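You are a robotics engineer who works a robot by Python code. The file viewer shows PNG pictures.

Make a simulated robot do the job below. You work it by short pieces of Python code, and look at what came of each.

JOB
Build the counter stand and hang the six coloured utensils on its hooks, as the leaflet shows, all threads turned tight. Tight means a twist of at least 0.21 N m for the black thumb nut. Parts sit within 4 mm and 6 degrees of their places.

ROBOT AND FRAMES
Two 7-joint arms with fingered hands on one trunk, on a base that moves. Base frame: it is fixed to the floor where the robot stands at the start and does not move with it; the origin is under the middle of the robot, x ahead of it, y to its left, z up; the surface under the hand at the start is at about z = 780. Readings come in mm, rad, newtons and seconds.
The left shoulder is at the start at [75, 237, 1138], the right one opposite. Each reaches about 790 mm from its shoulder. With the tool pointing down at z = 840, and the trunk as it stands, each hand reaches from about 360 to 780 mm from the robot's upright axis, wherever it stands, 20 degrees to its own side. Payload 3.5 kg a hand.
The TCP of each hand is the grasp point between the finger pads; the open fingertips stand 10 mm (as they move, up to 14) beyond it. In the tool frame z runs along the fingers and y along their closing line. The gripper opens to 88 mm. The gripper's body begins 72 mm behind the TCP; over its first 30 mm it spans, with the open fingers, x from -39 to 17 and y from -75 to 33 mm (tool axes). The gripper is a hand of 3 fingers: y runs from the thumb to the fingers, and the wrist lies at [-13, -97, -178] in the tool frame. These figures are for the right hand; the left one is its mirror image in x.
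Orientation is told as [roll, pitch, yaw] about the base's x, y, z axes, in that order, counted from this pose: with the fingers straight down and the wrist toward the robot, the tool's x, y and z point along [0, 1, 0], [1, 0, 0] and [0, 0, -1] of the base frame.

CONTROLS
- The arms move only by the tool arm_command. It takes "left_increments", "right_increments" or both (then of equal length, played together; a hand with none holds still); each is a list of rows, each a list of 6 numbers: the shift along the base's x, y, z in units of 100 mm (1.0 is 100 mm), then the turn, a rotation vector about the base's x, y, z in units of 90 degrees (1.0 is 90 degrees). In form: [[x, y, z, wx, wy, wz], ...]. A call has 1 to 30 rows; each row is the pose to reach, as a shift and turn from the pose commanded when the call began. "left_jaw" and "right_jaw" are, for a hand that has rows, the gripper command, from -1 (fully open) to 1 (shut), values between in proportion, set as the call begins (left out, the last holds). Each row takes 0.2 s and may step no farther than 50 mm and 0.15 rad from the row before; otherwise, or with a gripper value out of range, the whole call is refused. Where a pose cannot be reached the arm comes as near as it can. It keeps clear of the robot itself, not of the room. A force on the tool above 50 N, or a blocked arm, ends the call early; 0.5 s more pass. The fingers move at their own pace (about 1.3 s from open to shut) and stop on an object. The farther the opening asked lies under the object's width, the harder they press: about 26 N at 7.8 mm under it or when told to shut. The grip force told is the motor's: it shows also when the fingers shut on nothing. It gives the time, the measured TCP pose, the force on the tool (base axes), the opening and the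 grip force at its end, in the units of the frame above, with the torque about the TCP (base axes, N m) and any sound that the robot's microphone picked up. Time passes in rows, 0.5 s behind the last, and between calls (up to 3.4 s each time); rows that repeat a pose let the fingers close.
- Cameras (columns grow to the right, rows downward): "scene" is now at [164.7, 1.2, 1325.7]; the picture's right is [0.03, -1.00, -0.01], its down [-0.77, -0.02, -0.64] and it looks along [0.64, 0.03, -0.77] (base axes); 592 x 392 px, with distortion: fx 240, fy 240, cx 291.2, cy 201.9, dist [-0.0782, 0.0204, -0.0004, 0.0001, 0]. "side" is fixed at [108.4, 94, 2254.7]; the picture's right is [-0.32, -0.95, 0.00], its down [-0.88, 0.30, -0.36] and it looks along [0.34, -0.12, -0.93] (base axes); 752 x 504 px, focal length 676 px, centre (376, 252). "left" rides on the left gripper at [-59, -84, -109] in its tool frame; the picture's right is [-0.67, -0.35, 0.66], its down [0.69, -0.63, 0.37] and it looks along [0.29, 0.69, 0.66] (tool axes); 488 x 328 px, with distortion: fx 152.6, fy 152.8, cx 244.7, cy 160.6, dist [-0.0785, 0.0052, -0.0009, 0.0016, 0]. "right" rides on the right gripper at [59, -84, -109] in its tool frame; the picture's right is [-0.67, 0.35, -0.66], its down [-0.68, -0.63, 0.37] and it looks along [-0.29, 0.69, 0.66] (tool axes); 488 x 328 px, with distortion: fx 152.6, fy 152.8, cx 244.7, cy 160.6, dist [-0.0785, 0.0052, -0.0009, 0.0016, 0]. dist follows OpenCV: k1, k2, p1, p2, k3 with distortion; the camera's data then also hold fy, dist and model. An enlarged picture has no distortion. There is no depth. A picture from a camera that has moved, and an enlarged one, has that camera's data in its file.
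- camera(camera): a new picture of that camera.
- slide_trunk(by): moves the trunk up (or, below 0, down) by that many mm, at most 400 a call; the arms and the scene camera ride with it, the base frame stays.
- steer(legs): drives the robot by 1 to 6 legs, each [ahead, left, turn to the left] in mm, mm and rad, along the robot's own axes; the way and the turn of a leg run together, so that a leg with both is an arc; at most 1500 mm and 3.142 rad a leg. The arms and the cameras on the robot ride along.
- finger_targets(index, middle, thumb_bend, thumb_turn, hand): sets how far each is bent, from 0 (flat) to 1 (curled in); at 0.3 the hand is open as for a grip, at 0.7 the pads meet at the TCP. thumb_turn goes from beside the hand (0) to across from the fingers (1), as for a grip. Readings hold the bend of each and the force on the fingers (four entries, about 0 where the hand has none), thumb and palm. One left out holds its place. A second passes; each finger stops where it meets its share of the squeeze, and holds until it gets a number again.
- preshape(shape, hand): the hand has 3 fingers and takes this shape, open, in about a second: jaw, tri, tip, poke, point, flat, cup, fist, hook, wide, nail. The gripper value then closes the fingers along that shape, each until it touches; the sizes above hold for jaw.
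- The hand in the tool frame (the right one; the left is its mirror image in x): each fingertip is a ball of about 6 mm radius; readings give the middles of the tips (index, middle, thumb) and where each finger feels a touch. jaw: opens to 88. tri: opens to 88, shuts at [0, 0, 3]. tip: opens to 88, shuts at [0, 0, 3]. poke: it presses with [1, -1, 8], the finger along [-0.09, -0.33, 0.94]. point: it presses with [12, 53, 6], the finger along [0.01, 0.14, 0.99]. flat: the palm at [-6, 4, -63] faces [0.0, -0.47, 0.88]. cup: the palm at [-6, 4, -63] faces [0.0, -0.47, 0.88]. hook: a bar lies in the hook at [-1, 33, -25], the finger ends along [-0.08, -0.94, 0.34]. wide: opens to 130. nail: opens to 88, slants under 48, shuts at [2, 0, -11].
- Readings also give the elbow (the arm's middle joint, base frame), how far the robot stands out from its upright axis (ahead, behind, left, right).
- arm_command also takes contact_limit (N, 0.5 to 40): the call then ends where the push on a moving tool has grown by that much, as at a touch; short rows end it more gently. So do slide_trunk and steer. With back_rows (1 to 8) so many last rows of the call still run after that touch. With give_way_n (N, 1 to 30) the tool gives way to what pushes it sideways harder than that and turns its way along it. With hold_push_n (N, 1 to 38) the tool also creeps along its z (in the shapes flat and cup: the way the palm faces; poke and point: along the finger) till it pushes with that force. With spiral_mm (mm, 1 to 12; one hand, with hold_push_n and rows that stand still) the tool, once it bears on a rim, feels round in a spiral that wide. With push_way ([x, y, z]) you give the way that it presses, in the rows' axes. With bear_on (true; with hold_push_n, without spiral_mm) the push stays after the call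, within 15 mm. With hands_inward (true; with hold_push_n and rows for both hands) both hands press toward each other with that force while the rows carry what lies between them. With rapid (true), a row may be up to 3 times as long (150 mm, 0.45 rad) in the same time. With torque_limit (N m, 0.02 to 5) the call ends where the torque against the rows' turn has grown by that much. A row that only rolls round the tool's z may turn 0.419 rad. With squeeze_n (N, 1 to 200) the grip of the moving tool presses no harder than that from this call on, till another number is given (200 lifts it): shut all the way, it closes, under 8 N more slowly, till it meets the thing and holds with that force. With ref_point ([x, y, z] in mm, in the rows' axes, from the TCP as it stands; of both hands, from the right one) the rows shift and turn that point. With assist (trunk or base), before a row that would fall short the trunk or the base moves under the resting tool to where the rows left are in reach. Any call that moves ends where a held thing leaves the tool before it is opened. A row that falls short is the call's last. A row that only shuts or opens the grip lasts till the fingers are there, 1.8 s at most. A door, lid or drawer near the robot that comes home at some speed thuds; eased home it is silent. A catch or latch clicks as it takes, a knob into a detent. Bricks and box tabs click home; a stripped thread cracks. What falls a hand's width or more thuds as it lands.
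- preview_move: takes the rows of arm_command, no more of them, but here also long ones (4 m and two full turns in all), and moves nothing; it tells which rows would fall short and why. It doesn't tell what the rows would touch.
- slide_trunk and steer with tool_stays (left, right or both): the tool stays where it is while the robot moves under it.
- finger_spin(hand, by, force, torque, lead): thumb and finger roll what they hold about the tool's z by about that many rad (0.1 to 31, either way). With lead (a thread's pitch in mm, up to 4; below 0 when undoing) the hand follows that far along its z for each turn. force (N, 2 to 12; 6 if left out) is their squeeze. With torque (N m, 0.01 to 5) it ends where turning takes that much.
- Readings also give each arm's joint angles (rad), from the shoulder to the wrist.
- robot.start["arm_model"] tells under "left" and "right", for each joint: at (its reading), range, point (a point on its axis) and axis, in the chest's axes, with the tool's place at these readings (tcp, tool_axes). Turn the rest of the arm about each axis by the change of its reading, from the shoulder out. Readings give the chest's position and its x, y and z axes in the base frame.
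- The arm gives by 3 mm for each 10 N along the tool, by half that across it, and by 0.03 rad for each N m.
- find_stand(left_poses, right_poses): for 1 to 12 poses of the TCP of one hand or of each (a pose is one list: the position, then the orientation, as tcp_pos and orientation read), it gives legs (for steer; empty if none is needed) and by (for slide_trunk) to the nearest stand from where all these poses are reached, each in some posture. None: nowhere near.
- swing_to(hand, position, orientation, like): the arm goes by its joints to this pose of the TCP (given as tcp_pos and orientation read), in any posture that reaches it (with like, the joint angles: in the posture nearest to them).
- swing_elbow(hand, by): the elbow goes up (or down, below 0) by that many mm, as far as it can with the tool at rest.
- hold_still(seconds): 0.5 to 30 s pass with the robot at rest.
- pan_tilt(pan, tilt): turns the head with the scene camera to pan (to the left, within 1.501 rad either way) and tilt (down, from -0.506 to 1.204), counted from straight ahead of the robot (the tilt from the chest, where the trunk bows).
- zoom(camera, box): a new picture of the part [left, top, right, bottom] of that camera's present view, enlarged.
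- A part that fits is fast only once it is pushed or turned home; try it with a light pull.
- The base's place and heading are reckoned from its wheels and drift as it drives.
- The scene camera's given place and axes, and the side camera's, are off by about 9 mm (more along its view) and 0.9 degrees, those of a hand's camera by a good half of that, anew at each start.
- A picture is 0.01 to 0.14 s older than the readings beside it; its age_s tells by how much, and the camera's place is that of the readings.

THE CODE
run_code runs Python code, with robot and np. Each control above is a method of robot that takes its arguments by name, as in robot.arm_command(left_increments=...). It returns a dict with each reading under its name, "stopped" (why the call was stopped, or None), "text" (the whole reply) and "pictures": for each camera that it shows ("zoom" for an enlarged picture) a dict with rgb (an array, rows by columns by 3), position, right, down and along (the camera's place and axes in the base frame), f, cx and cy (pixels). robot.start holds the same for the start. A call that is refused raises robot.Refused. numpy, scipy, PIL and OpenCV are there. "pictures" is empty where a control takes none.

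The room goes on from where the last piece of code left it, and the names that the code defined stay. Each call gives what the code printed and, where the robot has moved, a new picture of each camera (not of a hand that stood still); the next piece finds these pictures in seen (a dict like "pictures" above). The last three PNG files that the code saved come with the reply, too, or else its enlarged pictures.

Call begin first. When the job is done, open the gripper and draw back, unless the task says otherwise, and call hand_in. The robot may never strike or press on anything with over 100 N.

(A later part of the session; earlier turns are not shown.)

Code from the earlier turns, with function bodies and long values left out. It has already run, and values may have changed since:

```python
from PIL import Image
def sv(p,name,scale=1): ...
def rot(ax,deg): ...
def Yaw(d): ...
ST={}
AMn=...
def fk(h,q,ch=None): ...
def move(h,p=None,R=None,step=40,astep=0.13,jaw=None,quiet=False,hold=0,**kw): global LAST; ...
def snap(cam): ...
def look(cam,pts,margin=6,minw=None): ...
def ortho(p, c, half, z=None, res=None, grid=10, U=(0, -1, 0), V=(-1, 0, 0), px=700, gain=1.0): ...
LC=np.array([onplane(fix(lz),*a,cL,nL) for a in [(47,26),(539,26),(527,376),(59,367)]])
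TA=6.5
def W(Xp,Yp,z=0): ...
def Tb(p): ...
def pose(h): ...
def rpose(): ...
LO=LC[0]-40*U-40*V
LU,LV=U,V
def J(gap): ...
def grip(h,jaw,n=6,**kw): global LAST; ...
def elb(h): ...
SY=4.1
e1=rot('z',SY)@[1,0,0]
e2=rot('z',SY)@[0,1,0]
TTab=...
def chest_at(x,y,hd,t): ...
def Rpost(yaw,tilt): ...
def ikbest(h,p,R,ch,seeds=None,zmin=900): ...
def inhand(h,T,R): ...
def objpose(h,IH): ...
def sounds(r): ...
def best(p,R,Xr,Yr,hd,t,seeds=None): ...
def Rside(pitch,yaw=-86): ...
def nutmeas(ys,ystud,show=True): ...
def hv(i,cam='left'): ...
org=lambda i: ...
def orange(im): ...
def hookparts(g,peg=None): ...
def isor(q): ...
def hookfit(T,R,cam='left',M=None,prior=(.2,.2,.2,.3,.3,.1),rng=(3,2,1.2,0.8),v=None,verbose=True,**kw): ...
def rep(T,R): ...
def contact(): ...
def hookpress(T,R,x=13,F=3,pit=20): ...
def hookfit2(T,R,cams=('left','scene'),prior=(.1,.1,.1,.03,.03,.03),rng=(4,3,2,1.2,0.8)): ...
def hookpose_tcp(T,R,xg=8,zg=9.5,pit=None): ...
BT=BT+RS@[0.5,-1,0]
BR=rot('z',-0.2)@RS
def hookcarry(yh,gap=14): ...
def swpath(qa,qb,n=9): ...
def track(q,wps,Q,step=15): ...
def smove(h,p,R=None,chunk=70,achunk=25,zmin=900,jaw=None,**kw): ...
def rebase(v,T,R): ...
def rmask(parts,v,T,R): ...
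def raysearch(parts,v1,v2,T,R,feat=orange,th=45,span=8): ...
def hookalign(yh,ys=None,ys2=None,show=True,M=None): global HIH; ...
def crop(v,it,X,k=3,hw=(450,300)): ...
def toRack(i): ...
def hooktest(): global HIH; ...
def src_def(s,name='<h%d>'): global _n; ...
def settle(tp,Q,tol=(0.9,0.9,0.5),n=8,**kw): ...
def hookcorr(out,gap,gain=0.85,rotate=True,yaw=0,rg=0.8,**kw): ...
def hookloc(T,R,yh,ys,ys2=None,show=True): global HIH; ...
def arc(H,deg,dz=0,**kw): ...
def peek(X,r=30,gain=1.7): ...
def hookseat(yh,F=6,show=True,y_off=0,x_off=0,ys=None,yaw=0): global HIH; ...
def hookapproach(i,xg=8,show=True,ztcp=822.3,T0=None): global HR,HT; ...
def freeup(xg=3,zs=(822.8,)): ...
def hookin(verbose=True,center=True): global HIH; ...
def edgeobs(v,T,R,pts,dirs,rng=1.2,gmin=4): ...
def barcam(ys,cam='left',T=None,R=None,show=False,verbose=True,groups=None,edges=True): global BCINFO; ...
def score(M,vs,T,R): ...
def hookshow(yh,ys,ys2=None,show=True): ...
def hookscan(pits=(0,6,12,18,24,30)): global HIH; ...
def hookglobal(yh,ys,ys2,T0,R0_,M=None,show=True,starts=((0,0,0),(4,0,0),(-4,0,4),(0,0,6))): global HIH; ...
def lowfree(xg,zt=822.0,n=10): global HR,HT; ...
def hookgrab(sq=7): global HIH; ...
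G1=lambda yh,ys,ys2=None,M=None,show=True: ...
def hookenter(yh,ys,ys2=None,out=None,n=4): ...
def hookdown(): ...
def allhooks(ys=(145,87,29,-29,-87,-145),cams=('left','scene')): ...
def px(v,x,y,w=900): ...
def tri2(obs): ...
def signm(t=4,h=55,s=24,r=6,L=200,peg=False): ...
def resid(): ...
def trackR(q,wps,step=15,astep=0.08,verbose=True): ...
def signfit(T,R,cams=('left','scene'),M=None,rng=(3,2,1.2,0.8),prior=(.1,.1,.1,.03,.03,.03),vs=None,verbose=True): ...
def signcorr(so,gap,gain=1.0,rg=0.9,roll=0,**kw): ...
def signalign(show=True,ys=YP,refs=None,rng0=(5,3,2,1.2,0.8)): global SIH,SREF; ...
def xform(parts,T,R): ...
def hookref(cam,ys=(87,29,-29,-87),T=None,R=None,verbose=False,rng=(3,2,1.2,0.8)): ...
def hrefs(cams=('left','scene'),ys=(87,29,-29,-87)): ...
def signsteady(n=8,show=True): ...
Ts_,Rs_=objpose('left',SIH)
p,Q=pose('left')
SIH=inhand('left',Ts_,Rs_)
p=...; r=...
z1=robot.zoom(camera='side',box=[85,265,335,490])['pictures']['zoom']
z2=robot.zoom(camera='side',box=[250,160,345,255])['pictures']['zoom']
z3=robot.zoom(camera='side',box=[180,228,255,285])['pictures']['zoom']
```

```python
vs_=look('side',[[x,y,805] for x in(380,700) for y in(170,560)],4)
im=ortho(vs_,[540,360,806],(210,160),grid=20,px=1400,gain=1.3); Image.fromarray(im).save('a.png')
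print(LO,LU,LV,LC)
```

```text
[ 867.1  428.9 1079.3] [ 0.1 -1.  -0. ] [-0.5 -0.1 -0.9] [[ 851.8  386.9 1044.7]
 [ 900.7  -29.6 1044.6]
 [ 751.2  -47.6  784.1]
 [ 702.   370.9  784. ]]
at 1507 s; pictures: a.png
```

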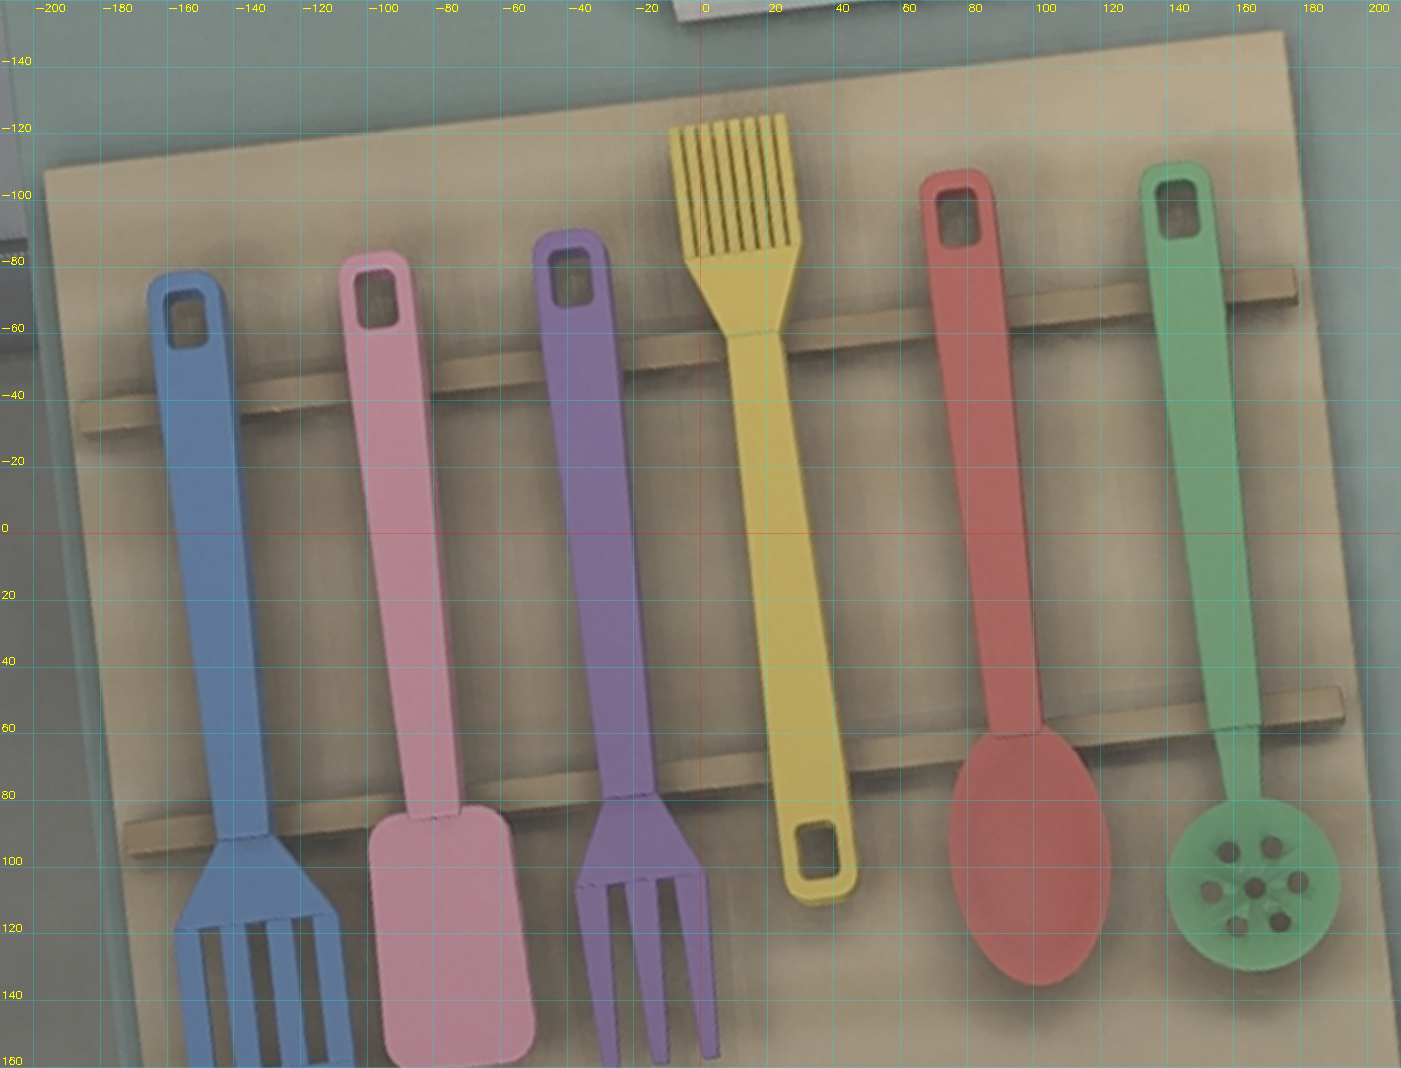

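```python
import inspect
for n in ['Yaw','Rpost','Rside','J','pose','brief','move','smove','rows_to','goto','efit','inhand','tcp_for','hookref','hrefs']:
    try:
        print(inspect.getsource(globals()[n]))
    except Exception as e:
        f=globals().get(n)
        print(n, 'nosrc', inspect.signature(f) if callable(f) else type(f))
print(TTab)
from PIL import Image
a=snap('side'); Image.fromarray(a['rgb']).resize((1504,1008),Image.LANCZOS).save('a.png')
b=snap('scene'); Image.fromarray(b['rgb']).resize((1184,784),Image.LANCZOS).save('b.png')
```

```text
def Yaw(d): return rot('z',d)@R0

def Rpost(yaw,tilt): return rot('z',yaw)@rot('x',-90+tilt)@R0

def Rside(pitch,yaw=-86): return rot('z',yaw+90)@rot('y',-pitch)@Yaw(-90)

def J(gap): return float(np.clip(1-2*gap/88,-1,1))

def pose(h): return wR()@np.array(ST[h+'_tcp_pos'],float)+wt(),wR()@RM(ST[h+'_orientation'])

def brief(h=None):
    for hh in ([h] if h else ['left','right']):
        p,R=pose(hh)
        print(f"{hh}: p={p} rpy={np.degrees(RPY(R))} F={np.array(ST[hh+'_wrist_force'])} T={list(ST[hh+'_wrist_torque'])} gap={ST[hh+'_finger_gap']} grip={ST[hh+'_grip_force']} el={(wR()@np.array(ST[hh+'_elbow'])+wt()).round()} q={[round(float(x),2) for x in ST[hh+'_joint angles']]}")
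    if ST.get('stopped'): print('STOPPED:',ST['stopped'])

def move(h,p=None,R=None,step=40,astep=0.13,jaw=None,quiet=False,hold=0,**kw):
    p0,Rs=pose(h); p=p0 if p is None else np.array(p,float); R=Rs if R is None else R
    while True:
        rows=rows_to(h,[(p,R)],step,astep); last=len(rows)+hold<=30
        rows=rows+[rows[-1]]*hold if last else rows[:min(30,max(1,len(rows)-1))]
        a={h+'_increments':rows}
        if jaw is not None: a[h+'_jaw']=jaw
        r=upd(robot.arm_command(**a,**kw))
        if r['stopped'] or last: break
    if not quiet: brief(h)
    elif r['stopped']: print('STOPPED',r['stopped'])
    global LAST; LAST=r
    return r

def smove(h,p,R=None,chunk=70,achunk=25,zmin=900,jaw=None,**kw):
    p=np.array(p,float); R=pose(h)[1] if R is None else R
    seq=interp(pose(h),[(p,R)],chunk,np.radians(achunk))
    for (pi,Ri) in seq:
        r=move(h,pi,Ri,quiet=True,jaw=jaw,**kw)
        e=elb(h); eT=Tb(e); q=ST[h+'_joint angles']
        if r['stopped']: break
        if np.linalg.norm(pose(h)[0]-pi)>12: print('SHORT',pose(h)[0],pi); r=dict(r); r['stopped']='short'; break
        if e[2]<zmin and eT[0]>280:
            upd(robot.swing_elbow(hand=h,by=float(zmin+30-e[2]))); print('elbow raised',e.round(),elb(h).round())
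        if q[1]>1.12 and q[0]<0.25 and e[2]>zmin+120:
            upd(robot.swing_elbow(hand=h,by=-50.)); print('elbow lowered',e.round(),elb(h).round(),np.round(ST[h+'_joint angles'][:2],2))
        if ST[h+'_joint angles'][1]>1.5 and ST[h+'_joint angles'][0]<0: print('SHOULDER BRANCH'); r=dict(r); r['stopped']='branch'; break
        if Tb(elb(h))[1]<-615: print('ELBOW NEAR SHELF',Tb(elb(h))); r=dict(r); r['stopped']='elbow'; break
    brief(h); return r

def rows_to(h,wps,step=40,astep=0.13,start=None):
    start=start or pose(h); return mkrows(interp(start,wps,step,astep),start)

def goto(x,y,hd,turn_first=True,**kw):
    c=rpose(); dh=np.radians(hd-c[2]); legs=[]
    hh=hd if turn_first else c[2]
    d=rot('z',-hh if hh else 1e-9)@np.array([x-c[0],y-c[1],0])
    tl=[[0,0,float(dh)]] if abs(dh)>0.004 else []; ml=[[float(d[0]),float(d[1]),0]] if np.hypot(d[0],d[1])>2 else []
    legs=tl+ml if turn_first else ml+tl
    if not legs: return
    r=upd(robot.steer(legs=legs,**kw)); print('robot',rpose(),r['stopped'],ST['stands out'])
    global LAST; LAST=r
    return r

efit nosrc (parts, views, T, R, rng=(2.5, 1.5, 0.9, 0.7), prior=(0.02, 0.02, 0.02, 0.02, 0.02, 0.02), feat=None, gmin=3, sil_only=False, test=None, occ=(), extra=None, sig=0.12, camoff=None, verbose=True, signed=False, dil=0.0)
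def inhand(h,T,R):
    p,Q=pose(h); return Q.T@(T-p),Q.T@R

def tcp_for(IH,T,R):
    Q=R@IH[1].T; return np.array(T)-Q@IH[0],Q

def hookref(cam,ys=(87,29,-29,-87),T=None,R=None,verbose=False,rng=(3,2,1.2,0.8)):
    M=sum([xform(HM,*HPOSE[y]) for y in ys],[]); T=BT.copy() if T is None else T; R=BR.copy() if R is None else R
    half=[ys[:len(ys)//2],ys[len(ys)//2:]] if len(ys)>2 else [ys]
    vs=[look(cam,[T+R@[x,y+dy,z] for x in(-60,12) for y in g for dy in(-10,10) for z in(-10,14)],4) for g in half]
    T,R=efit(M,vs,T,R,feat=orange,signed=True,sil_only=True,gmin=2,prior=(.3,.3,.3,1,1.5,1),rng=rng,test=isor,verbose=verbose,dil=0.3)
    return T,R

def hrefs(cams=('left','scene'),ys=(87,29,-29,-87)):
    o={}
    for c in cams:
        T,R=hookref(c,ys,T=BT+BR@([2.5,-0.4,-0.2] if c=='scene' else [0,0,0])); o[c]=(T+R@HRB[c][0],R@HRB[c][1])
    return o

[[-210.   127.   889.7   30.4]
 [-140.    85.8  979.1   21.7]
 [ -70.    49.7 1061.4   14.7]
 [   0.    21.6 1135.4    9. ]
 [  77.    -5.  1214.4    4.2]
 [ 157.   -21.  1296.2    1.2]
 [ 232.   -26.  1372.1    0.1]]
at 1507 s; pictures: a.png, b.png
```

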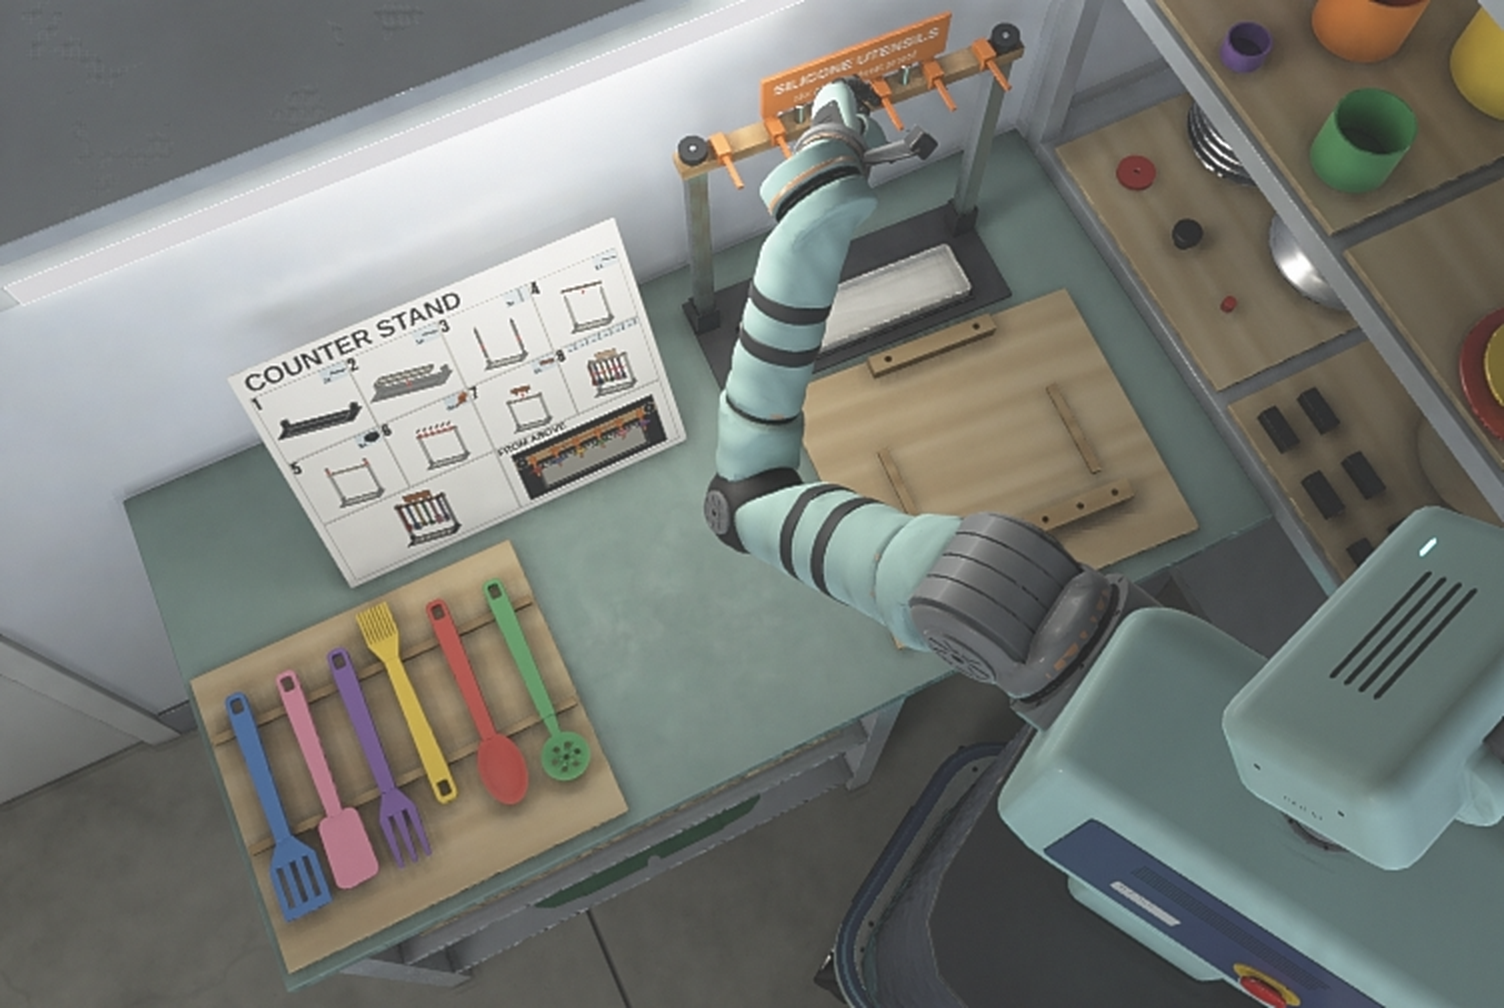

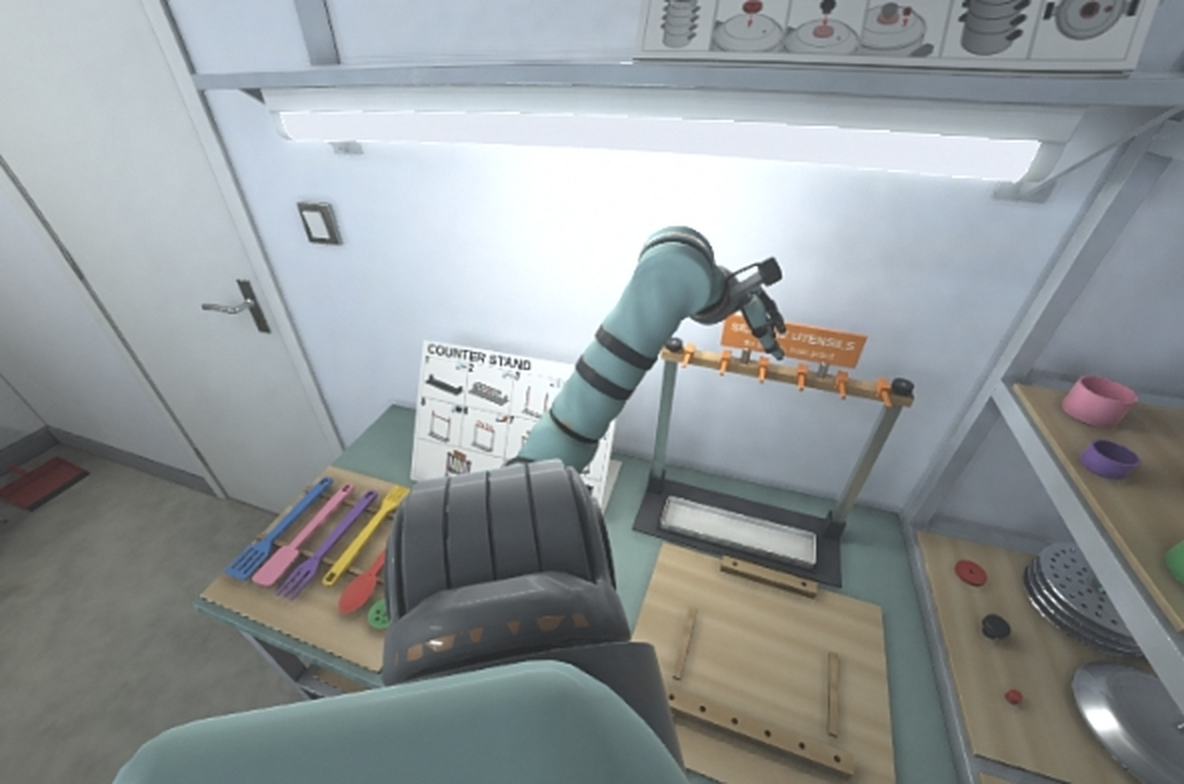

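```python
import itertools,time
RH=Rpost(SY+90,0); print(RH.round(2)); print(BT,BR.round(3),e1,e2)
def hangp(y,back=0,d=115): return BT+BR@np.array([-36.7-back,y,5.6+5-d])
res=[]
t0=time.time()
for Xr,Yr,hd,t in itertools.product([40,95],[-320,-250],[-75,-60,-45,-30],[-40,40,120]):
    out=[]
    for y,b in [(145,0),(145,90),(-145,0),(-145,90)]:
        e,q,m=best(hangp(y,b),RH,Xr,Yr,hd,t,seeds=[[0.5,0.4,0.4,1.4,1.55,1.35,-0.7]])
        c=W(Xr,Yr); el=Tb(fk('left',q,chest_at(c[0],c[1],hd+TA,t))[2][3])
        out.append((e,m,q,el))
    res.append((min(o[1] for o in out)-max(o[0] for o in out)/10,Xr,Yr,hd,t,out))
res.sort(key=lambda x:-x[0]); print(time.time()-t0)
for r in res[:8]:
    print(np.round(r[0],2),r[1:5])
    for o in r[5]: print('   e %.1f m %.2f'%o[:2],o[2].round(2),o[3].round())
```

```text
[[-0.  -0.1  1. ]
 [-0.   1.   0.1]
 [-1.   0.  -0. ]]
[ 902.9 -288.6 1122. ] [[ 1.  -0.1  0. ]
 [ 0.1  1.   0. ]
 [ 0.   0.   1. ]] [1.  0.1 0. ] [-0.1  1.   0. ]
7.0700523853302
0.57 (40, -320, -75, 120)
   e 0.0 m 0.70 [-0.1  0.3  1.   1.6  1.6  1.1 -0.6] [ 383. -238.  976.]
   e 0.0 m 0.60 [-0.3  0.2  0.7  1.9  1.6  1.5 -0.6] [ 326. -167.  980.]
   e 0.0 m 0.71 [ 0.6  0.3  0.8  0.9  1.   1.5 -0.4] [ 416. -443. 1035.]
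   e 0.0 m 0.58 [ 0.4  0.2  0.5  1.4  1.   1.8 -0.7] [ 368. -395.  989.]
0.48 (95, -250, -75, 120)
   e 0.0 m 0.66 [-0.1  0.3  0.7  1.7  1.5  1.5 -0.7] [ 421. -166.  971.]
   e 0.0 m 0.50 [-0.3  0.2  0.5  2.   1.4  1.8 -0.8] [ 371. -116.  971.]
   e 0.0 m 0.62 [ 0.8  0.2  0.8  0.8  0.8  1.7 -0.4] [ 448. -413. 1053.]
   e 0.0 m 0.49 [ 0.5  0.1  0.5  1.2  0.8  2.  -0.8] [ 400. -372. 1006.]
0.46 (95, -320, -60, 120)
   e 0.0 m 0.72 [-0.   0.3  0.5  1.7  1.5  1.4 -0.6] [ 413. -176.  974.]
   e 0.0 m 0.54 [-0.2  0.2  0.3  2.   1.4  1.7 -0.7] [ 356. -131.  971.]
   e 0.0 m 0.58 [ 0.8  0.2  0.3  0.8  1.   1.8 -0.5] [ 460. -402. 1053.]
   e 0.0 m 0.46 [ 0.5  0.1  0.1  1.2  0.9  2.  -0.8] [ 408. -367. 1005.]
0.44 (40, -320, -60, 40)
   e 0.0 m 0.77 [ 0.2  0.4  0.7  1.7  1.7  1.3 -0.9] [ 407. -224.  902.]
   e 0.0 m 0.44 [-0.1  0.4  0.5  2.1  1.6  1.7 -1. ] [ 364. -149.  898.]
   e 0.0 m 0.65 [ 0.9  0.2  0.5  1.   1.1  1.6 -0.7] [ 434. -422.  981.]
   e 0.0 m 0.54 [ 0.7  0.1  0.2  1.4  1.   1.9 -1. ] [ 388. -391.  932.]
0.44 (95, -320, -75, 120)
   e 0.0 m 0.63 [-0.2  0.2  0.8  1.8  1.6  1.4 -0.6] [ 403. -193.  975.]
   e 0.0 m 0.44 [-0.5  0.1  0.6  2.1  1.5  1.6 -0.6] [ 349. -136.  990.]
   e 0.0 m 0.62 [ 0.5  0.2  0.6  1.2  1.   1.7 -0.6] [ 441. -413. 1004.]
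   e 0.0 m 0.50 [ 0.3  0.1  0.4  1.5  0.9  2.  -0.8] [ 395. -377.  975.]
0.4 (40, -250, -75, 40)
   e 0.0 m 0.74 [ 0.1  0.4  0.9  1.8  1.7  1.4 -0.9] [ 414. -211.  899.]
   e 0.0 m 0.41 [-0.2  0.3  0.7  2.1  1.6  1.8 -1. ] [ 374. -140.  898.]
   e 0.0 m 0.71 [ 0.9  0.3  0.9  1.   0.9  1.5 -0.6] [ 419. -438.  984.]
   e 0.0 m 0.57 [ 0.7  0.2  0.6  1.4  0.9  1.8 -0.9] [ 375. -401.  933.]
0.4 (95, -320, -45, 40)
   e 0.0 m 0.73 [ 0.3  0.3  0.3  1.8  1.6  1.5 -0.9] [ 434. -178.  901.]
   e 0.0 m 0.42 [ 0.1  0.4  0.1  2.1  1.4  1.9 -1.1] [ 401. -117.  895.]
   e 0.0 m 0.52 [ 1.   0.1 -0.   0.8  1.1  1.9 -0.7] [ 476. -385. 1015.]
   e 0.0 m 0.40 [ 0.8 -0.  -0.1  1.2  0.9  2.1 -1. ] [ 426. -362.  957.]
0.36 (95, -250, -60, 40)
   e 0.0 m 0.66 [ 0.2  0.4  0.5  1.9  1.5  1.7 -1. ] [ 454. -154.  898.]
   e 0.0 m 0.37 [-0.   0.4  0.2  2.1  1.3  2.  -1.2] [ 422. -103.  893.]
   e 0.0 m 0.56 [ 1.   0.2  0.4  0.8  0.9  1.8 -0.7] [ 467. -391. 1004.]
   e 0.0 m 0.43 [ 0.8  0.   0.2  1.2  0.8  2.1 -1. ] [ 420. -366.  954.]
at 1507 s; pictures: none, as the robot has not moved
```

```python
UT={'blue':(604,514,1),'pink':(610,457,1),'purple':(617,399,1),'red':(635,283,1),'green':(637,217,1),'yellow':(445,325,-1)}
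ux=rot('z',TA)@[1,0,0]
def pickp(n,d=101): x,y,s=UT[n]; return np.array([x,y,803.])-s*d*ux
for n in ['green','purple','blue','yellow']:
    res=[]; Rp=Yaw(90*UT[n][2]+TA); print(n,Tb(pickp(n)))
    for Xr,dY,hd,t in itertools.product([40,90],[-450,-350,-250,-150,-50],[-75,-45],[120]):
        Yr=Tb(pickp(n))[1]+dY; out=[]
        for dz in (0,130):
            sd=[[0.0,0.5,0.5,1.5,1.5,0.0,-0.6],[0.5,0.8,-0.3,1.4,1.5,-1,-0.6]] if n!='yellow' else [[0.5,0.8,-0.3,1.4,1.5,-1,1.6],[0.0,0.5,0.5,1.5,-1.5,1,-0.6],[0.0,0.5,0.5,1.5,0,1,-0.6]]
            e,q,m=best(pickp(n)+[0,0,dz],Rp,Xr,Yr,hd,t,seeds=sd)
            c=W(Xr,Yr); el=Tb(fk('left',q,chest_at(c[0],c[1],hd+TA,t))[2][3])
            out.append((e,m,q,el))
        res.append((min(o[1] for o in out)-max(o[0] for o in out)/10,Xr,round(Yr),hd,t,out))
    res.sort(key=lambda x:-x[0])
    for r in res[:5]:
        print(' ',np.round(r[0],2),r[1:5])
        for o in r[5]: print('     e %.1f m %.2f'%o[:2],o[2].round(2),o[3].round())
```

```text
green [556.5 143.5 803. ]
  0.65 (40, -307, -75, 120)
     e 0.0 m 0.71 [-0.3  1.4 -1.9  1.4 -0.1 -0.1 -1.6] [ 546. -130. 1208.]
     e 0.0 m 0.65 [-0.5  1.8 -1.8  1.7 -1.  -0.2 -0.9] [ 557. -156. 1314.]
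  0.62 (90, -307, -75, 120)
     e 0.0 m 0.74 [-0.4  1.4 -1.8  1.5 -0.  -0.3 -1.7] [ 591. -119. 1211.]
     e 0.0 m 0.63 [-0.5  1.8 -1.8  1.8 -0.6 -0.4 -1.2] [ 605. -151. 1310.]
  0.51 (40, -207, -75, 120)
     e 0.1 m 0.57 [-0.1  1.6 -1.9  1.7  0.8 -0.3 -2.4] [ 566.  -71. 1242.]
     e 0.1 m 0.52 [-0.5  2.  -1.6  2.   0.6 -0.2 -2.4] [ 555.  -95. 1360.]
  0.51 (40, 93, -45, 120)
     e 0.0 m 0.51 [ 0.8  1.1 -1.4  1.6  1.8 -2.  -2.5] [ 514.  279. 1148.]
     e 0.0 m 0.62 [ 1.1  1.3 -1.5  1.9  2.2 -2.1 -2.4] [ 534.  295. 1255.]
  0.45 (90, 93, -45, 120)
     e 0.0 m 0.68 [ 0.8  1.1 -1.5  1.7  1.8 -2.  -2.3] [ 566.  276. 1152.]
     e 0.0 m 0.46 [ 1.2  1.3 -1.6  2.1  2.2 -2.1 -2.2] [ 586.  288. 1260.]
purple [557.2 326.6 803. ]
  0.65 (40, -123, -75, 120)
     e 0.0 m 0.71 [-0.3  1.4 -1.9  1.4 -0.1 -0.1 -1.6] [ 546.   53. 1208.]
     e 0.0 m 0.65 [-0.5  1.8 -1.8  1.7 -1.  -0.2 -0.9] [ 557.   27. 1314.]
  0.63 (90, -123, -75, 120)
     e 0.0 m 0.74 [-0.4  1.4 -1.8  1.5 -0.  -0.3 -1.7] [ 591.   64. 1211.]
     e 0.0 m 0.63 [-0.5  1.8 -1.8  1.8 -0.6 -0.4 -1.2] [ 606.   32. 1310.]
  0.51 (40, -23, -75, 120)
     e 0.1 m 0.57 [-0.1  1.6 -1.9  1.7  0.8 -0.3 -2.4] [ 567.  112. 1242.]
     e 0.1 m 0.52 [-0.5  2.  -1.6  2.   0.6 -0.2 -2.4] [ 555.   88. 1360.]
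  0.5 (40, 277, -45, 120)
     e 0.0 m 0.51 [ 0.8  1.1 -1.4  1.6  1.8 -2.  -2.5] [ 514.  462. 1148.]
     e 0.0 m 0.62 [ 1.1  1.3 -1.5  1.9  2.2 -2.1 -2.4] [ 534.  478. 1255.]
  0.46 (90, 277, -45, 120)
     e 0.0 m 0.67 [ 0.8  1.1 -1.5  1.7  1.8 -2.  -2.3] [ 566.  459. 1152.]
     e 0.0 m 0.46 [ 1.2  1.3 -1.6  2.1  2.2 -2.1 -2.2] [ 586.  471. 1260.]
blue [557.3 442.3 803. ]
  0.65 (40, -8, -75, 120)
     e 0.0 m 0.71 [-0.3  1.4 -1.9  1.4 -0.1 -0.1 -1.6] [ 546.  169. 1208.]
     e 0.0 m 0.65 [-0.5  1.8 -1.8  1.7 -1.  -0.2 -0.9] [ 557.  142. 1314.]
  0.63 (90, -8, -75, 120)
     e 0.0 m 0.74 [-0.4  1.4 -1.8  1.5 -0.  -0.3 -1.7] [ 591.  180. 1211.]
     e 0.0 m 0.63 [-0.5  1.8 -1.8  1.8 -0.6 -0.4 -1.2] [ 606.  148. 1310.]
  0.51 (40, 92, -75, 120)
     e 0.1 m 0.57 [-0.1  1.6 -1.9  1.7  0.8 -0.3 -2.4] [ 567.  228. 1242.]
     e 0.1 m 0.52 [-0.5  2.  -1.6  2.   0.6 -0.2 -2.4] [ 555.  204. 1360.]
  0.5 (40, 392, -45, 120)
     e 0.0 m 0.51 [ 0.8  1.1 -1.4  1.6  1.8 -2.  -2.5] [ 514.  577. 1148.]
     e 0.0 m 0.62 [ 1.1  1.3 -1.5  1.9  2.2 -2.1 -2.4] [ 534.  594. 1255.]
  0.46 (90, 392, -45, 120)
     e 0.0 m 0.67 [ 0.8  1.1 -1.5  1.7  1.8 -2.  -2.3] [ 566.  575. 1152.]
     e 0.0 m 0.46 [ 1.2  1.3 -1.6  2.1  2.2 -2.1 -2.2] [ 586.  587. 1260.]
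yellow [579.9 272.5 803. ]
  0.67 (40, 23, -75, 120)
     e 0.0 m 0.70 [-0.5  1.5 -1.6  1.2  0.8  1.4 -0.3] [ 542.  211. 1215.]
     e 0.0 m 0.67 [-0.5  1.8 -1.8  1.6  0.7  1.7 -0.5] [ 558.  169. 1314.]
  0.65 (90, 23, -75, 120)
     e 0.0 m 0.68 [-0.5  1.5 -1.6  1.4  0.8  1.4 -0.5] [ 592.  211. 1221.]
     e 0.0 m 0.65 [-0.5  1.8 -1.8  1.7  0.7  1.6 -0.6] [ 607.  170. 1317.]
  0.62 (40, 123, -45, 120)
     e 0.1 m 0.92 [-0.2  1.3 -0.4  1.5 -1.1  0.7  1.5] [ 416.  497. 1168.]
     e 0.0 m 0.62 [-0.5  1.2  0.3  1.8 -1.7  1.2  1.8] [ 362.  533. 1163.]
  0.61 (40, 223, -45, 120)
     e 0.0 m 0.93 [ 0.5  1.4 -1.3  1.6 -0.6  0.3  1.5] [ 490.  520. 1203.]
     e 0.0 m 0.61 [ 0.5  1.8 -1.1  1.9 -0.9  0.4  1.9] [ 473.  550. 1299.]
  0.55 (40, 123, -75, 120)
     e 0.0 m 0.83 [-0.3  1.6 -1.5  1.5  0.9  1.1 -0.3] [ 561.  276. 1251.]
     e 0.0 m 0.55 [-0.3  2.  -1.6  1.8  0.8  1.3 -0.3] [ 555.  235. 1362.]
at 1507 s; pictures: none, as the robot has not moved
```

```python
rng_=np.random.default_rng(0); mR=AMn['left']['rng']
def allik(p,R,Xr,Yr,hd,t,n=10):
    c=W(Xr,Yr); ch=chest_at(c[0],c[1],hd+TA,t); sol=[]
    seeds=[[0.5,0.6,-0.3,1.4,a,b,c_] for a,b,c_ in [(1.5,1.3,-0.7),(1.5,-1.3,1),(1.5,-1.3,-1.5),(-1.5,1.3,1),(-1.5,-1.3,-1),(0,1,0),(0,-1,2),(1.5,1.3,2),(-1.5,1.3,-2),(0,0.5,-2)]]
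    for cost,q,e in ikbest('left',np.array(p,float),R,ch,seeds=seeds):
        m=min((q-mR[:,0]).min(),(mR[:,1]-q).min())
        if e<1 and m>0.25 and not any(np.abs(q-s[1]).max()<0.3 for s in sol): sol.append((m,q,Tb(fk('left',q,ch)[2][3])))
    return sol
RH2=rot('z',SY)@Rside(90,-90); print(RH2.round(2))
print('HANG mirrored')
for st in [(40,-320,-75,120),(90,-320,-60,120),(90,-320,-45,120),(90,-320,-30,120),(90,-320,-45,40)]:
    print(st)
    for y,b in [(145,90),(-145,0)]:
        for m,q,el in allik(hangp(y,b),RH2,*st)[:2]: print('   ',y,b,'m %.2f'%m,q.round(2),el.round())
print('PICK Yaw+90')
for st in [(90,-100,0,120),(90,0,0,120),(90,100,0,40),(90,-100,-30,40),(90,100,20,40),(90,0,-30,120)]:
    print(st)
    for m,q,el in allik(pickp('purple')+[0,0,40],Yaw(90+TA),*st)[:3]: print('   ','m %.2f'%m,q.round(2),el.round())
print('PICK Yaw-90')
for st in [(90,200,-60,120),(90,300,-60,120),(90,400,-60,120),(90,200,-45,120),(90,300,-45,120),(90,200,-30,120)]:
    print(st)
    for m,q,el in allik(pickp('purple')+[0,0,40],Yaw(-90+TA),*st)[:3]: print('   ','m %.2f'%m,q.round(2),el.round())
```

```text
[[ 0.   0.1  1. ]
 [ 0.  -1.   0.1]
 [ 1.   0.  -0. ]]
HANG mirrored
(40, -320, -75, 120)
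    145 90 m 0.50 [-0.5  0.1  1.2  1.9 -1.5  0.7  0.2] [ 286. -123.  996.]
    145 90 m 0.65 [-0.3  1.8 -1.4  1.9  1.4  2.2 -2.2] [ 564. -193. 1312.]
    -145 0 m 0.95 [-0.1  0.6  0.5  1.6 -0.1 -0.2 -0.8] [ 443. -228. 1008.]
    -145 0 m 0.95 [-0.1  0.6  0.5  1.6 -0.3 -0.3 -0.5] [ 453. -216. 1018.]
(90, -320, -60, 120)
    145 90 m 0.47 [-0.2  1.9 -1.2  2.  -0.6 -1.8  1.9] [ 571.  -75. 1311.]
    145 90 m 0.48 [-0.5  0.2  0.8  2.  -1.6  0.4  0.4] [ 299.  -43. 1009.]
    -145 0 m 0.92 [ 0.2  1.1 -0.5  1.6 -0.6 -0.8  0.6] [ 570. -163. 1108.]
    -145 0 m 0.93 [ 0.1  0.7 -0.1  1.6 -0.6 -0.5  0. ] [ 514. -174. 1036.]
(90, -320, -45, 120)
    145 90 m 0.54 [-0.   1.6 -0.8  2.  -0.8 -1.2  1.4] [ 502.   37. 1251.]
    145 90 m 0.56 [-0.4  0.7  0.3  1.9  0.  -0.1 -0.8] [ 342.   39. 1043.]
    -145 0 m 1.13 [ 0.6  0.7 -0.6  1.3 -0.7 -0.6  0.3] [ 523. -173. 1073.]
    -145 0 m 0.35 [ 0.6 -0.1  0.6  1.3 -2.5  0.4  0.5] [ 389. -305. 1008.]
(90, -320, -30, 120)
    145 90 m 0.69 [ 0.2  1.2 -0.7  1.8 -1.1 -0.6  0.9] [ 424.   84. 1146.]
    145 90 m 0.70 [-0.   0.8 -0.1  1.8 -0.7 -0.1 -0.1] [ 357.   57. 1048.]
    -145 0 m 0.86 [ 1.   0.5 -1.   0.9 -0.9 -0.5  0.7] [ 496. -197. 1108.]
    -145 0 m 0.75 [ 0.9  0.3 -0.6  0.9 -1.1 -0.4  0.4] [ 474. -205. 1081.]
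(90, -320, -45, 40)
    145 90 m 0.33 [-0.4  0.7  0.5  2.2  0.8 -0.3 -1.4] [348.  35. 966.]
    145 90 m 0.33 [-0.5  0.8  0.4  2.2  0.2 -0.2 -0.7] [ 362.   62. 1003.]
    -145 0 m 0.89 [ 0.6  0.8 -0.4  1.6 -0.2 -0.7 -0.2] [ 540. -165.  991.]
    -145 0 m 0.89 [ 0.5  0.6 -0.2  1.6 -0.1 -0.6 -0.5] [ 513. -184.  960.]
PICK Yaw+90
(90, -100, 0, 120)
    m 0.48 [ 0.5  0.1  0.4  1.4 -0.  -1.9  1.9] [266. 163. 994.]
    m 0.58 [ 0.4  0.2  0.1  1.4  2.   2.1 -2.4] [259. 208. 997.]
    m 0.48 [ 1.3  1.  -2.   1.4 -2.4  1.4 -1. ] [ 373.  319. 1233.]
(90, 0, 0, 120)
    m 0.35 [ 0.5 -0.1  0.2  1.4 -0.  -2.1  2.1] [259. 220. 990.]
    m 0.51 [ 1.4  0.8 -2.1  1.4 -2.3  1.5 -0.9] [ 406.  364. 1234.]
    m 0.49 [ 0.4  0.1  0.   1.4  1.8  2.3 -2.4] [260. 257. 990.]
(90, 100, 0, 40)
    m 0.50 [ 1.7  0.7 -2.1  1.7 -2.2  1.7 -0.8] [ 447.  418. 1215.]
    m 0.32 [ 1.4  0.8 -1.6  1.7  2.  -2.2 -2.7] [ 426.  464. 1137.]
(90, -100, -30, 40)
    m 0.46 [-0.1  2.  -0.7  2.  -2.4  1.3 -0.8] [ 419.  321. 1263.]
    m 0.48 [ 0.2  0.1  1.   2.   0.3 -2.3  1.7] [319. 122. 880.]
    m 0.32 [-0.4  0.8  0.5  2.   2.5  2.5 -2.3] [ 278.  335. 1000.]
(90, 100, 20, 40)
    m 0.54 [ 1.8  0.2 -2.   1.2 -2.1  1.7 -1.1] [ 372.  385. 1191.]
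(90, 0, -30, 120)
    m 0.34 [ 0.1 -0.1  0.7  1.9 -0.  -2.1  1.9] [270. 175. 958.]
    m 0.31 [ 0.9  1.5 -1.8  1.9 -2.5  1.5 -0.6] [ 476.  382. 1254.]
    m 0.39 [ 0.   0.1  0.6  1.9  1.7  2.3 -2.6] [264. 222. 957.]
PICK Yaw-90
(90, 200, -60, 120)
    m 0.54 [-0.1  1.8 -1.3  2.   1.1  0.6 -0.3] [ 570.  449. 1307.]
    m 0.36 [-0.8  0.5  0.6  1.9  1.8 -1.3 -0.8] [ 319.  551. 1079.]
(90, 300, -60, 120)
    m 0.45 [-0.   1.8 -1.1  2.1  1.7  0.3 -0.7] [ 578.  540. 1283.]
    m 0.48 [-0.6  1.6 -0.4  2.  -0.1 -0.   1.1] [ 551.  586. 1257.]
    m 0.29 [-0.6  1.6 -0.4  2.  -2.6  0.  -2.7] [ 548.  589. 1254.]
(90, 400, -60, 120)
    m 0.48 [ 0.1  1.5 -0.9  2.   0.6 -0.3  0.7] [ 583.  630. 1220.]
    m 0.42 [-0.4  0.7  0.1  2.  -2.4  1.1  2.3] [ 437.  677. 1045.]
(90, 200, -45, 120)
    m 0.58 [ 0.1  1.7 -1.1  1.9 -0.   0.2  0.9] [ 505.  554. 1268.]
    m 0.61 [-0.5  0.7  0.3  1.9  1.7 -1.3 -0.7] [ 335.  583. 1065.]
    m 0.60 [-0.6  1.1  0.1  1.9  1.8 -0.9 -0.8] [ 385.  611. 1135.]
(90, 300, -45, 120)
    m 0.55 [ 0.2  1.5 -0.9  2.   1.5 -0.3 -0.3] [ 519.  632. 1211.]
    m 0.57 [-0.1  1.4 -0.6  1.9  1.5 -0.5 -0.3] [ 489.  654. 1173.]
    m 0.58 [-0.2  1.  -0.2  1.9 -2.1  0.9  2.3] [ 429.  662. 1097.]
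(90, 200, -30, 120)
    m 0.73 [-0.1  0.9 -0.2  1.8  1.8 -1.2 -0.6] [ 353.  604. 1072.]
    m 0.70 [ 0.6  1.5 -1.4  1.8 -1.1  0.4  1.8] [ 463.  594. 1226.]
    m 0.32 [ 1.3  1.4 -2.2  1.8 -2.5 -0.3 -2.5] [ 508.  536. 1278.]
at 1507 s; pictures: none, as the robot has not moved
```

```python
print(ST['stands out'], rpose(), Tb(pose('right')[0]), Tb(elb('right')))
res=[]; n='purple'
for Xr,dY,hd,t in itertools.product([20,90],[-650,-550,-450,-350],[-45,-30,-15,0,15],[40,120,180]):
    Yr=Tb(pickp(n))[1]+dY; out=[]
    for dz in (0,150):
        e,q,m=best(pickp(n)+[0,0,dz],Yaw(90+TA),Xr,Yr,hd,t,seeds=[[0.4,0.2,0.1,1.4,2.0,2.1,-2.4]])
        c=W(Xr,Yr); el=Tb(fk('left',q,chest_at(c[0],c[1],hd+TA,t))[2][3])
        out.append((e,m,q,el))
    res.append((min(o[1] for o in out)-max(o[0] for o in out)/10,Xr,dY,hd,t,out))
res.sort(key=lambda x:-x[0])
for r in res[:12]:
    print(' ',np.round(r[0],2),r[1:5])
    for o in r[5]: print('     e %.1f m %.2f'%o[:2],o[2].round(2),o[3].round())
```

```text
[399.0, 258.0, 618.0, 465.0] [ 125.7 -301.4  -53.5] [-189.  -517.3  743.1] [-342.1 -353.7 1140.5]
  0.48 (20, -450, -30, 180)
     e 0.0 m 0.65 [ 0.3  0.2  1.1  1.1  2.   1.4 -2.3] [ 295.  106. 1052.]
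     e 0.0 m 0.48 [-0.   0.6  0.6  1.6  2.2  2.3 -2.5] [ 262.  229. 1080.]
  0.47 (90, -450, -45, 180)
     e 0.0 m 0.54 [-0.2  0.2  1.1  1.5  2.3  1.6 -2.3] [ 281.  128. 1031.]
     e 0.0 m 0.48 [-0.5  0.4  0.9  1.9  2.3  2.3 -2.5] [ 262.  223. 1078.]
  0.47 (90, -450, -30, 180)
     e 0.0 m 0.62 [-0.   0.2  0.8  1.4  2.2  1.6 -2.2] [ 273.  148. 1029.]
     e 0.0 m 0.47 [-0.3  0.7  0.5  1.8  2.3  2.4 -2.4] [ 263.  277. 1094.]
  0.45 (20, -450, -45, 180)
     e 0.0 m 0.69 [ 0.1  0.3  1.2  1.2  2.2  1.4 -2.3] [ 294.  101. 1038.]
     e 0.0 m 0.46 [-0.3  0.5  0.9  1.7  2.3  2.2 -2.5] [ 263.  208. 1077.]
  0.44 (90, -450, -15, 180)
     e 0.0 m 0.60 [ 0.2  0.2  0.6  1.2  2.1  1.6 -2.2] [ 274.  151. 1039.]
     e 0.0 m 0.45 [ 0.1  0.7  0.1  1.7  2.3  2.4 -2.4] [ 265.  285. 1095.]
  0.43 (90, -450, 15, 120)
     e 0.0 m 0.45 [ 0.8  0.1  0.2  0.8  2.   1.6 -2.1] [ 273.  165. 1048.]
     e 0.0 m 0.44 [ 0.8  0.4 -0.3  1.2  2.1  2.4 -2.6] [ 264.  243. 1072.]
  0.43 (90, -550, -15, 180)
     e 0.0 m 0.66 [ 0.4  0.3  1.1  0.9  2.   1.2 -2.3] [ 325.   65. 1066.]
     e 0.0 m 0.43 [ 0.1  0.6  0.5  1.5  2.3  2.  -2.6] [ 269.  163. 1081.]
  0.42 (90, -550, -15, 120)
     e 0.0 m 0.54 [ 0.2  0.4  0.7  1.2  2.2  1.6 -2.5] [288. 100. 992.]
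     e 0.0 m 0.42 [ 0.   0.8  0.4  1.6  2.4  2.3 -2.6] [ 265.  222. 1066.]
  0.42 (90, -450, 0, 180)
     e 0.0 m 0.51 [ 0.5  0.1  0.5  0.8  2.   1.4 -2.1] [ 285.  149. 1074.]
     e 0.0 m 0.42 [ 0.4  0.3  0.1  1.4  2.   2.2 -2.6] [ 264.  206. 1074.]
  0.41 (90, -550, -30, 180)
     e 0.0 m 0.60 [ 0.1  0.3  1.1  1.1  2.3  1.3 -2.4] [ 318.   65. 1045.]
     e 0.0 m 0.42 [-0.2  0.6  0.8  1.6  2.4  2.  -2.6] [ 272.  156. 1078.]
  0.4 (20, -450, -45, 120)
     e 0.0 m 0.58 [-0.1  0.3  1.1  1.4  2.2  1.8 -2.4] [273. 134. 980.]
     e 0.1 m 0.41 [-0.5  0.7  0.8  1.8  2.4  2.5 -2.5] [ 265.  266. 1073.]
  0.39 (20, -550, -30, 180)
     e 0.0 m 0.64 [ 0.4  0.5  1.4  0.7  1.9  1.1 -2.3] [ 340.   63. 1094.]
     e 0.0 m 0.39 [ 0.1  0.6  0.9  1.3  2.3  1.9 -2.6] [ 281.  125. 1087.]
at 1507 s; pictures: none, as the robot has not moved
```

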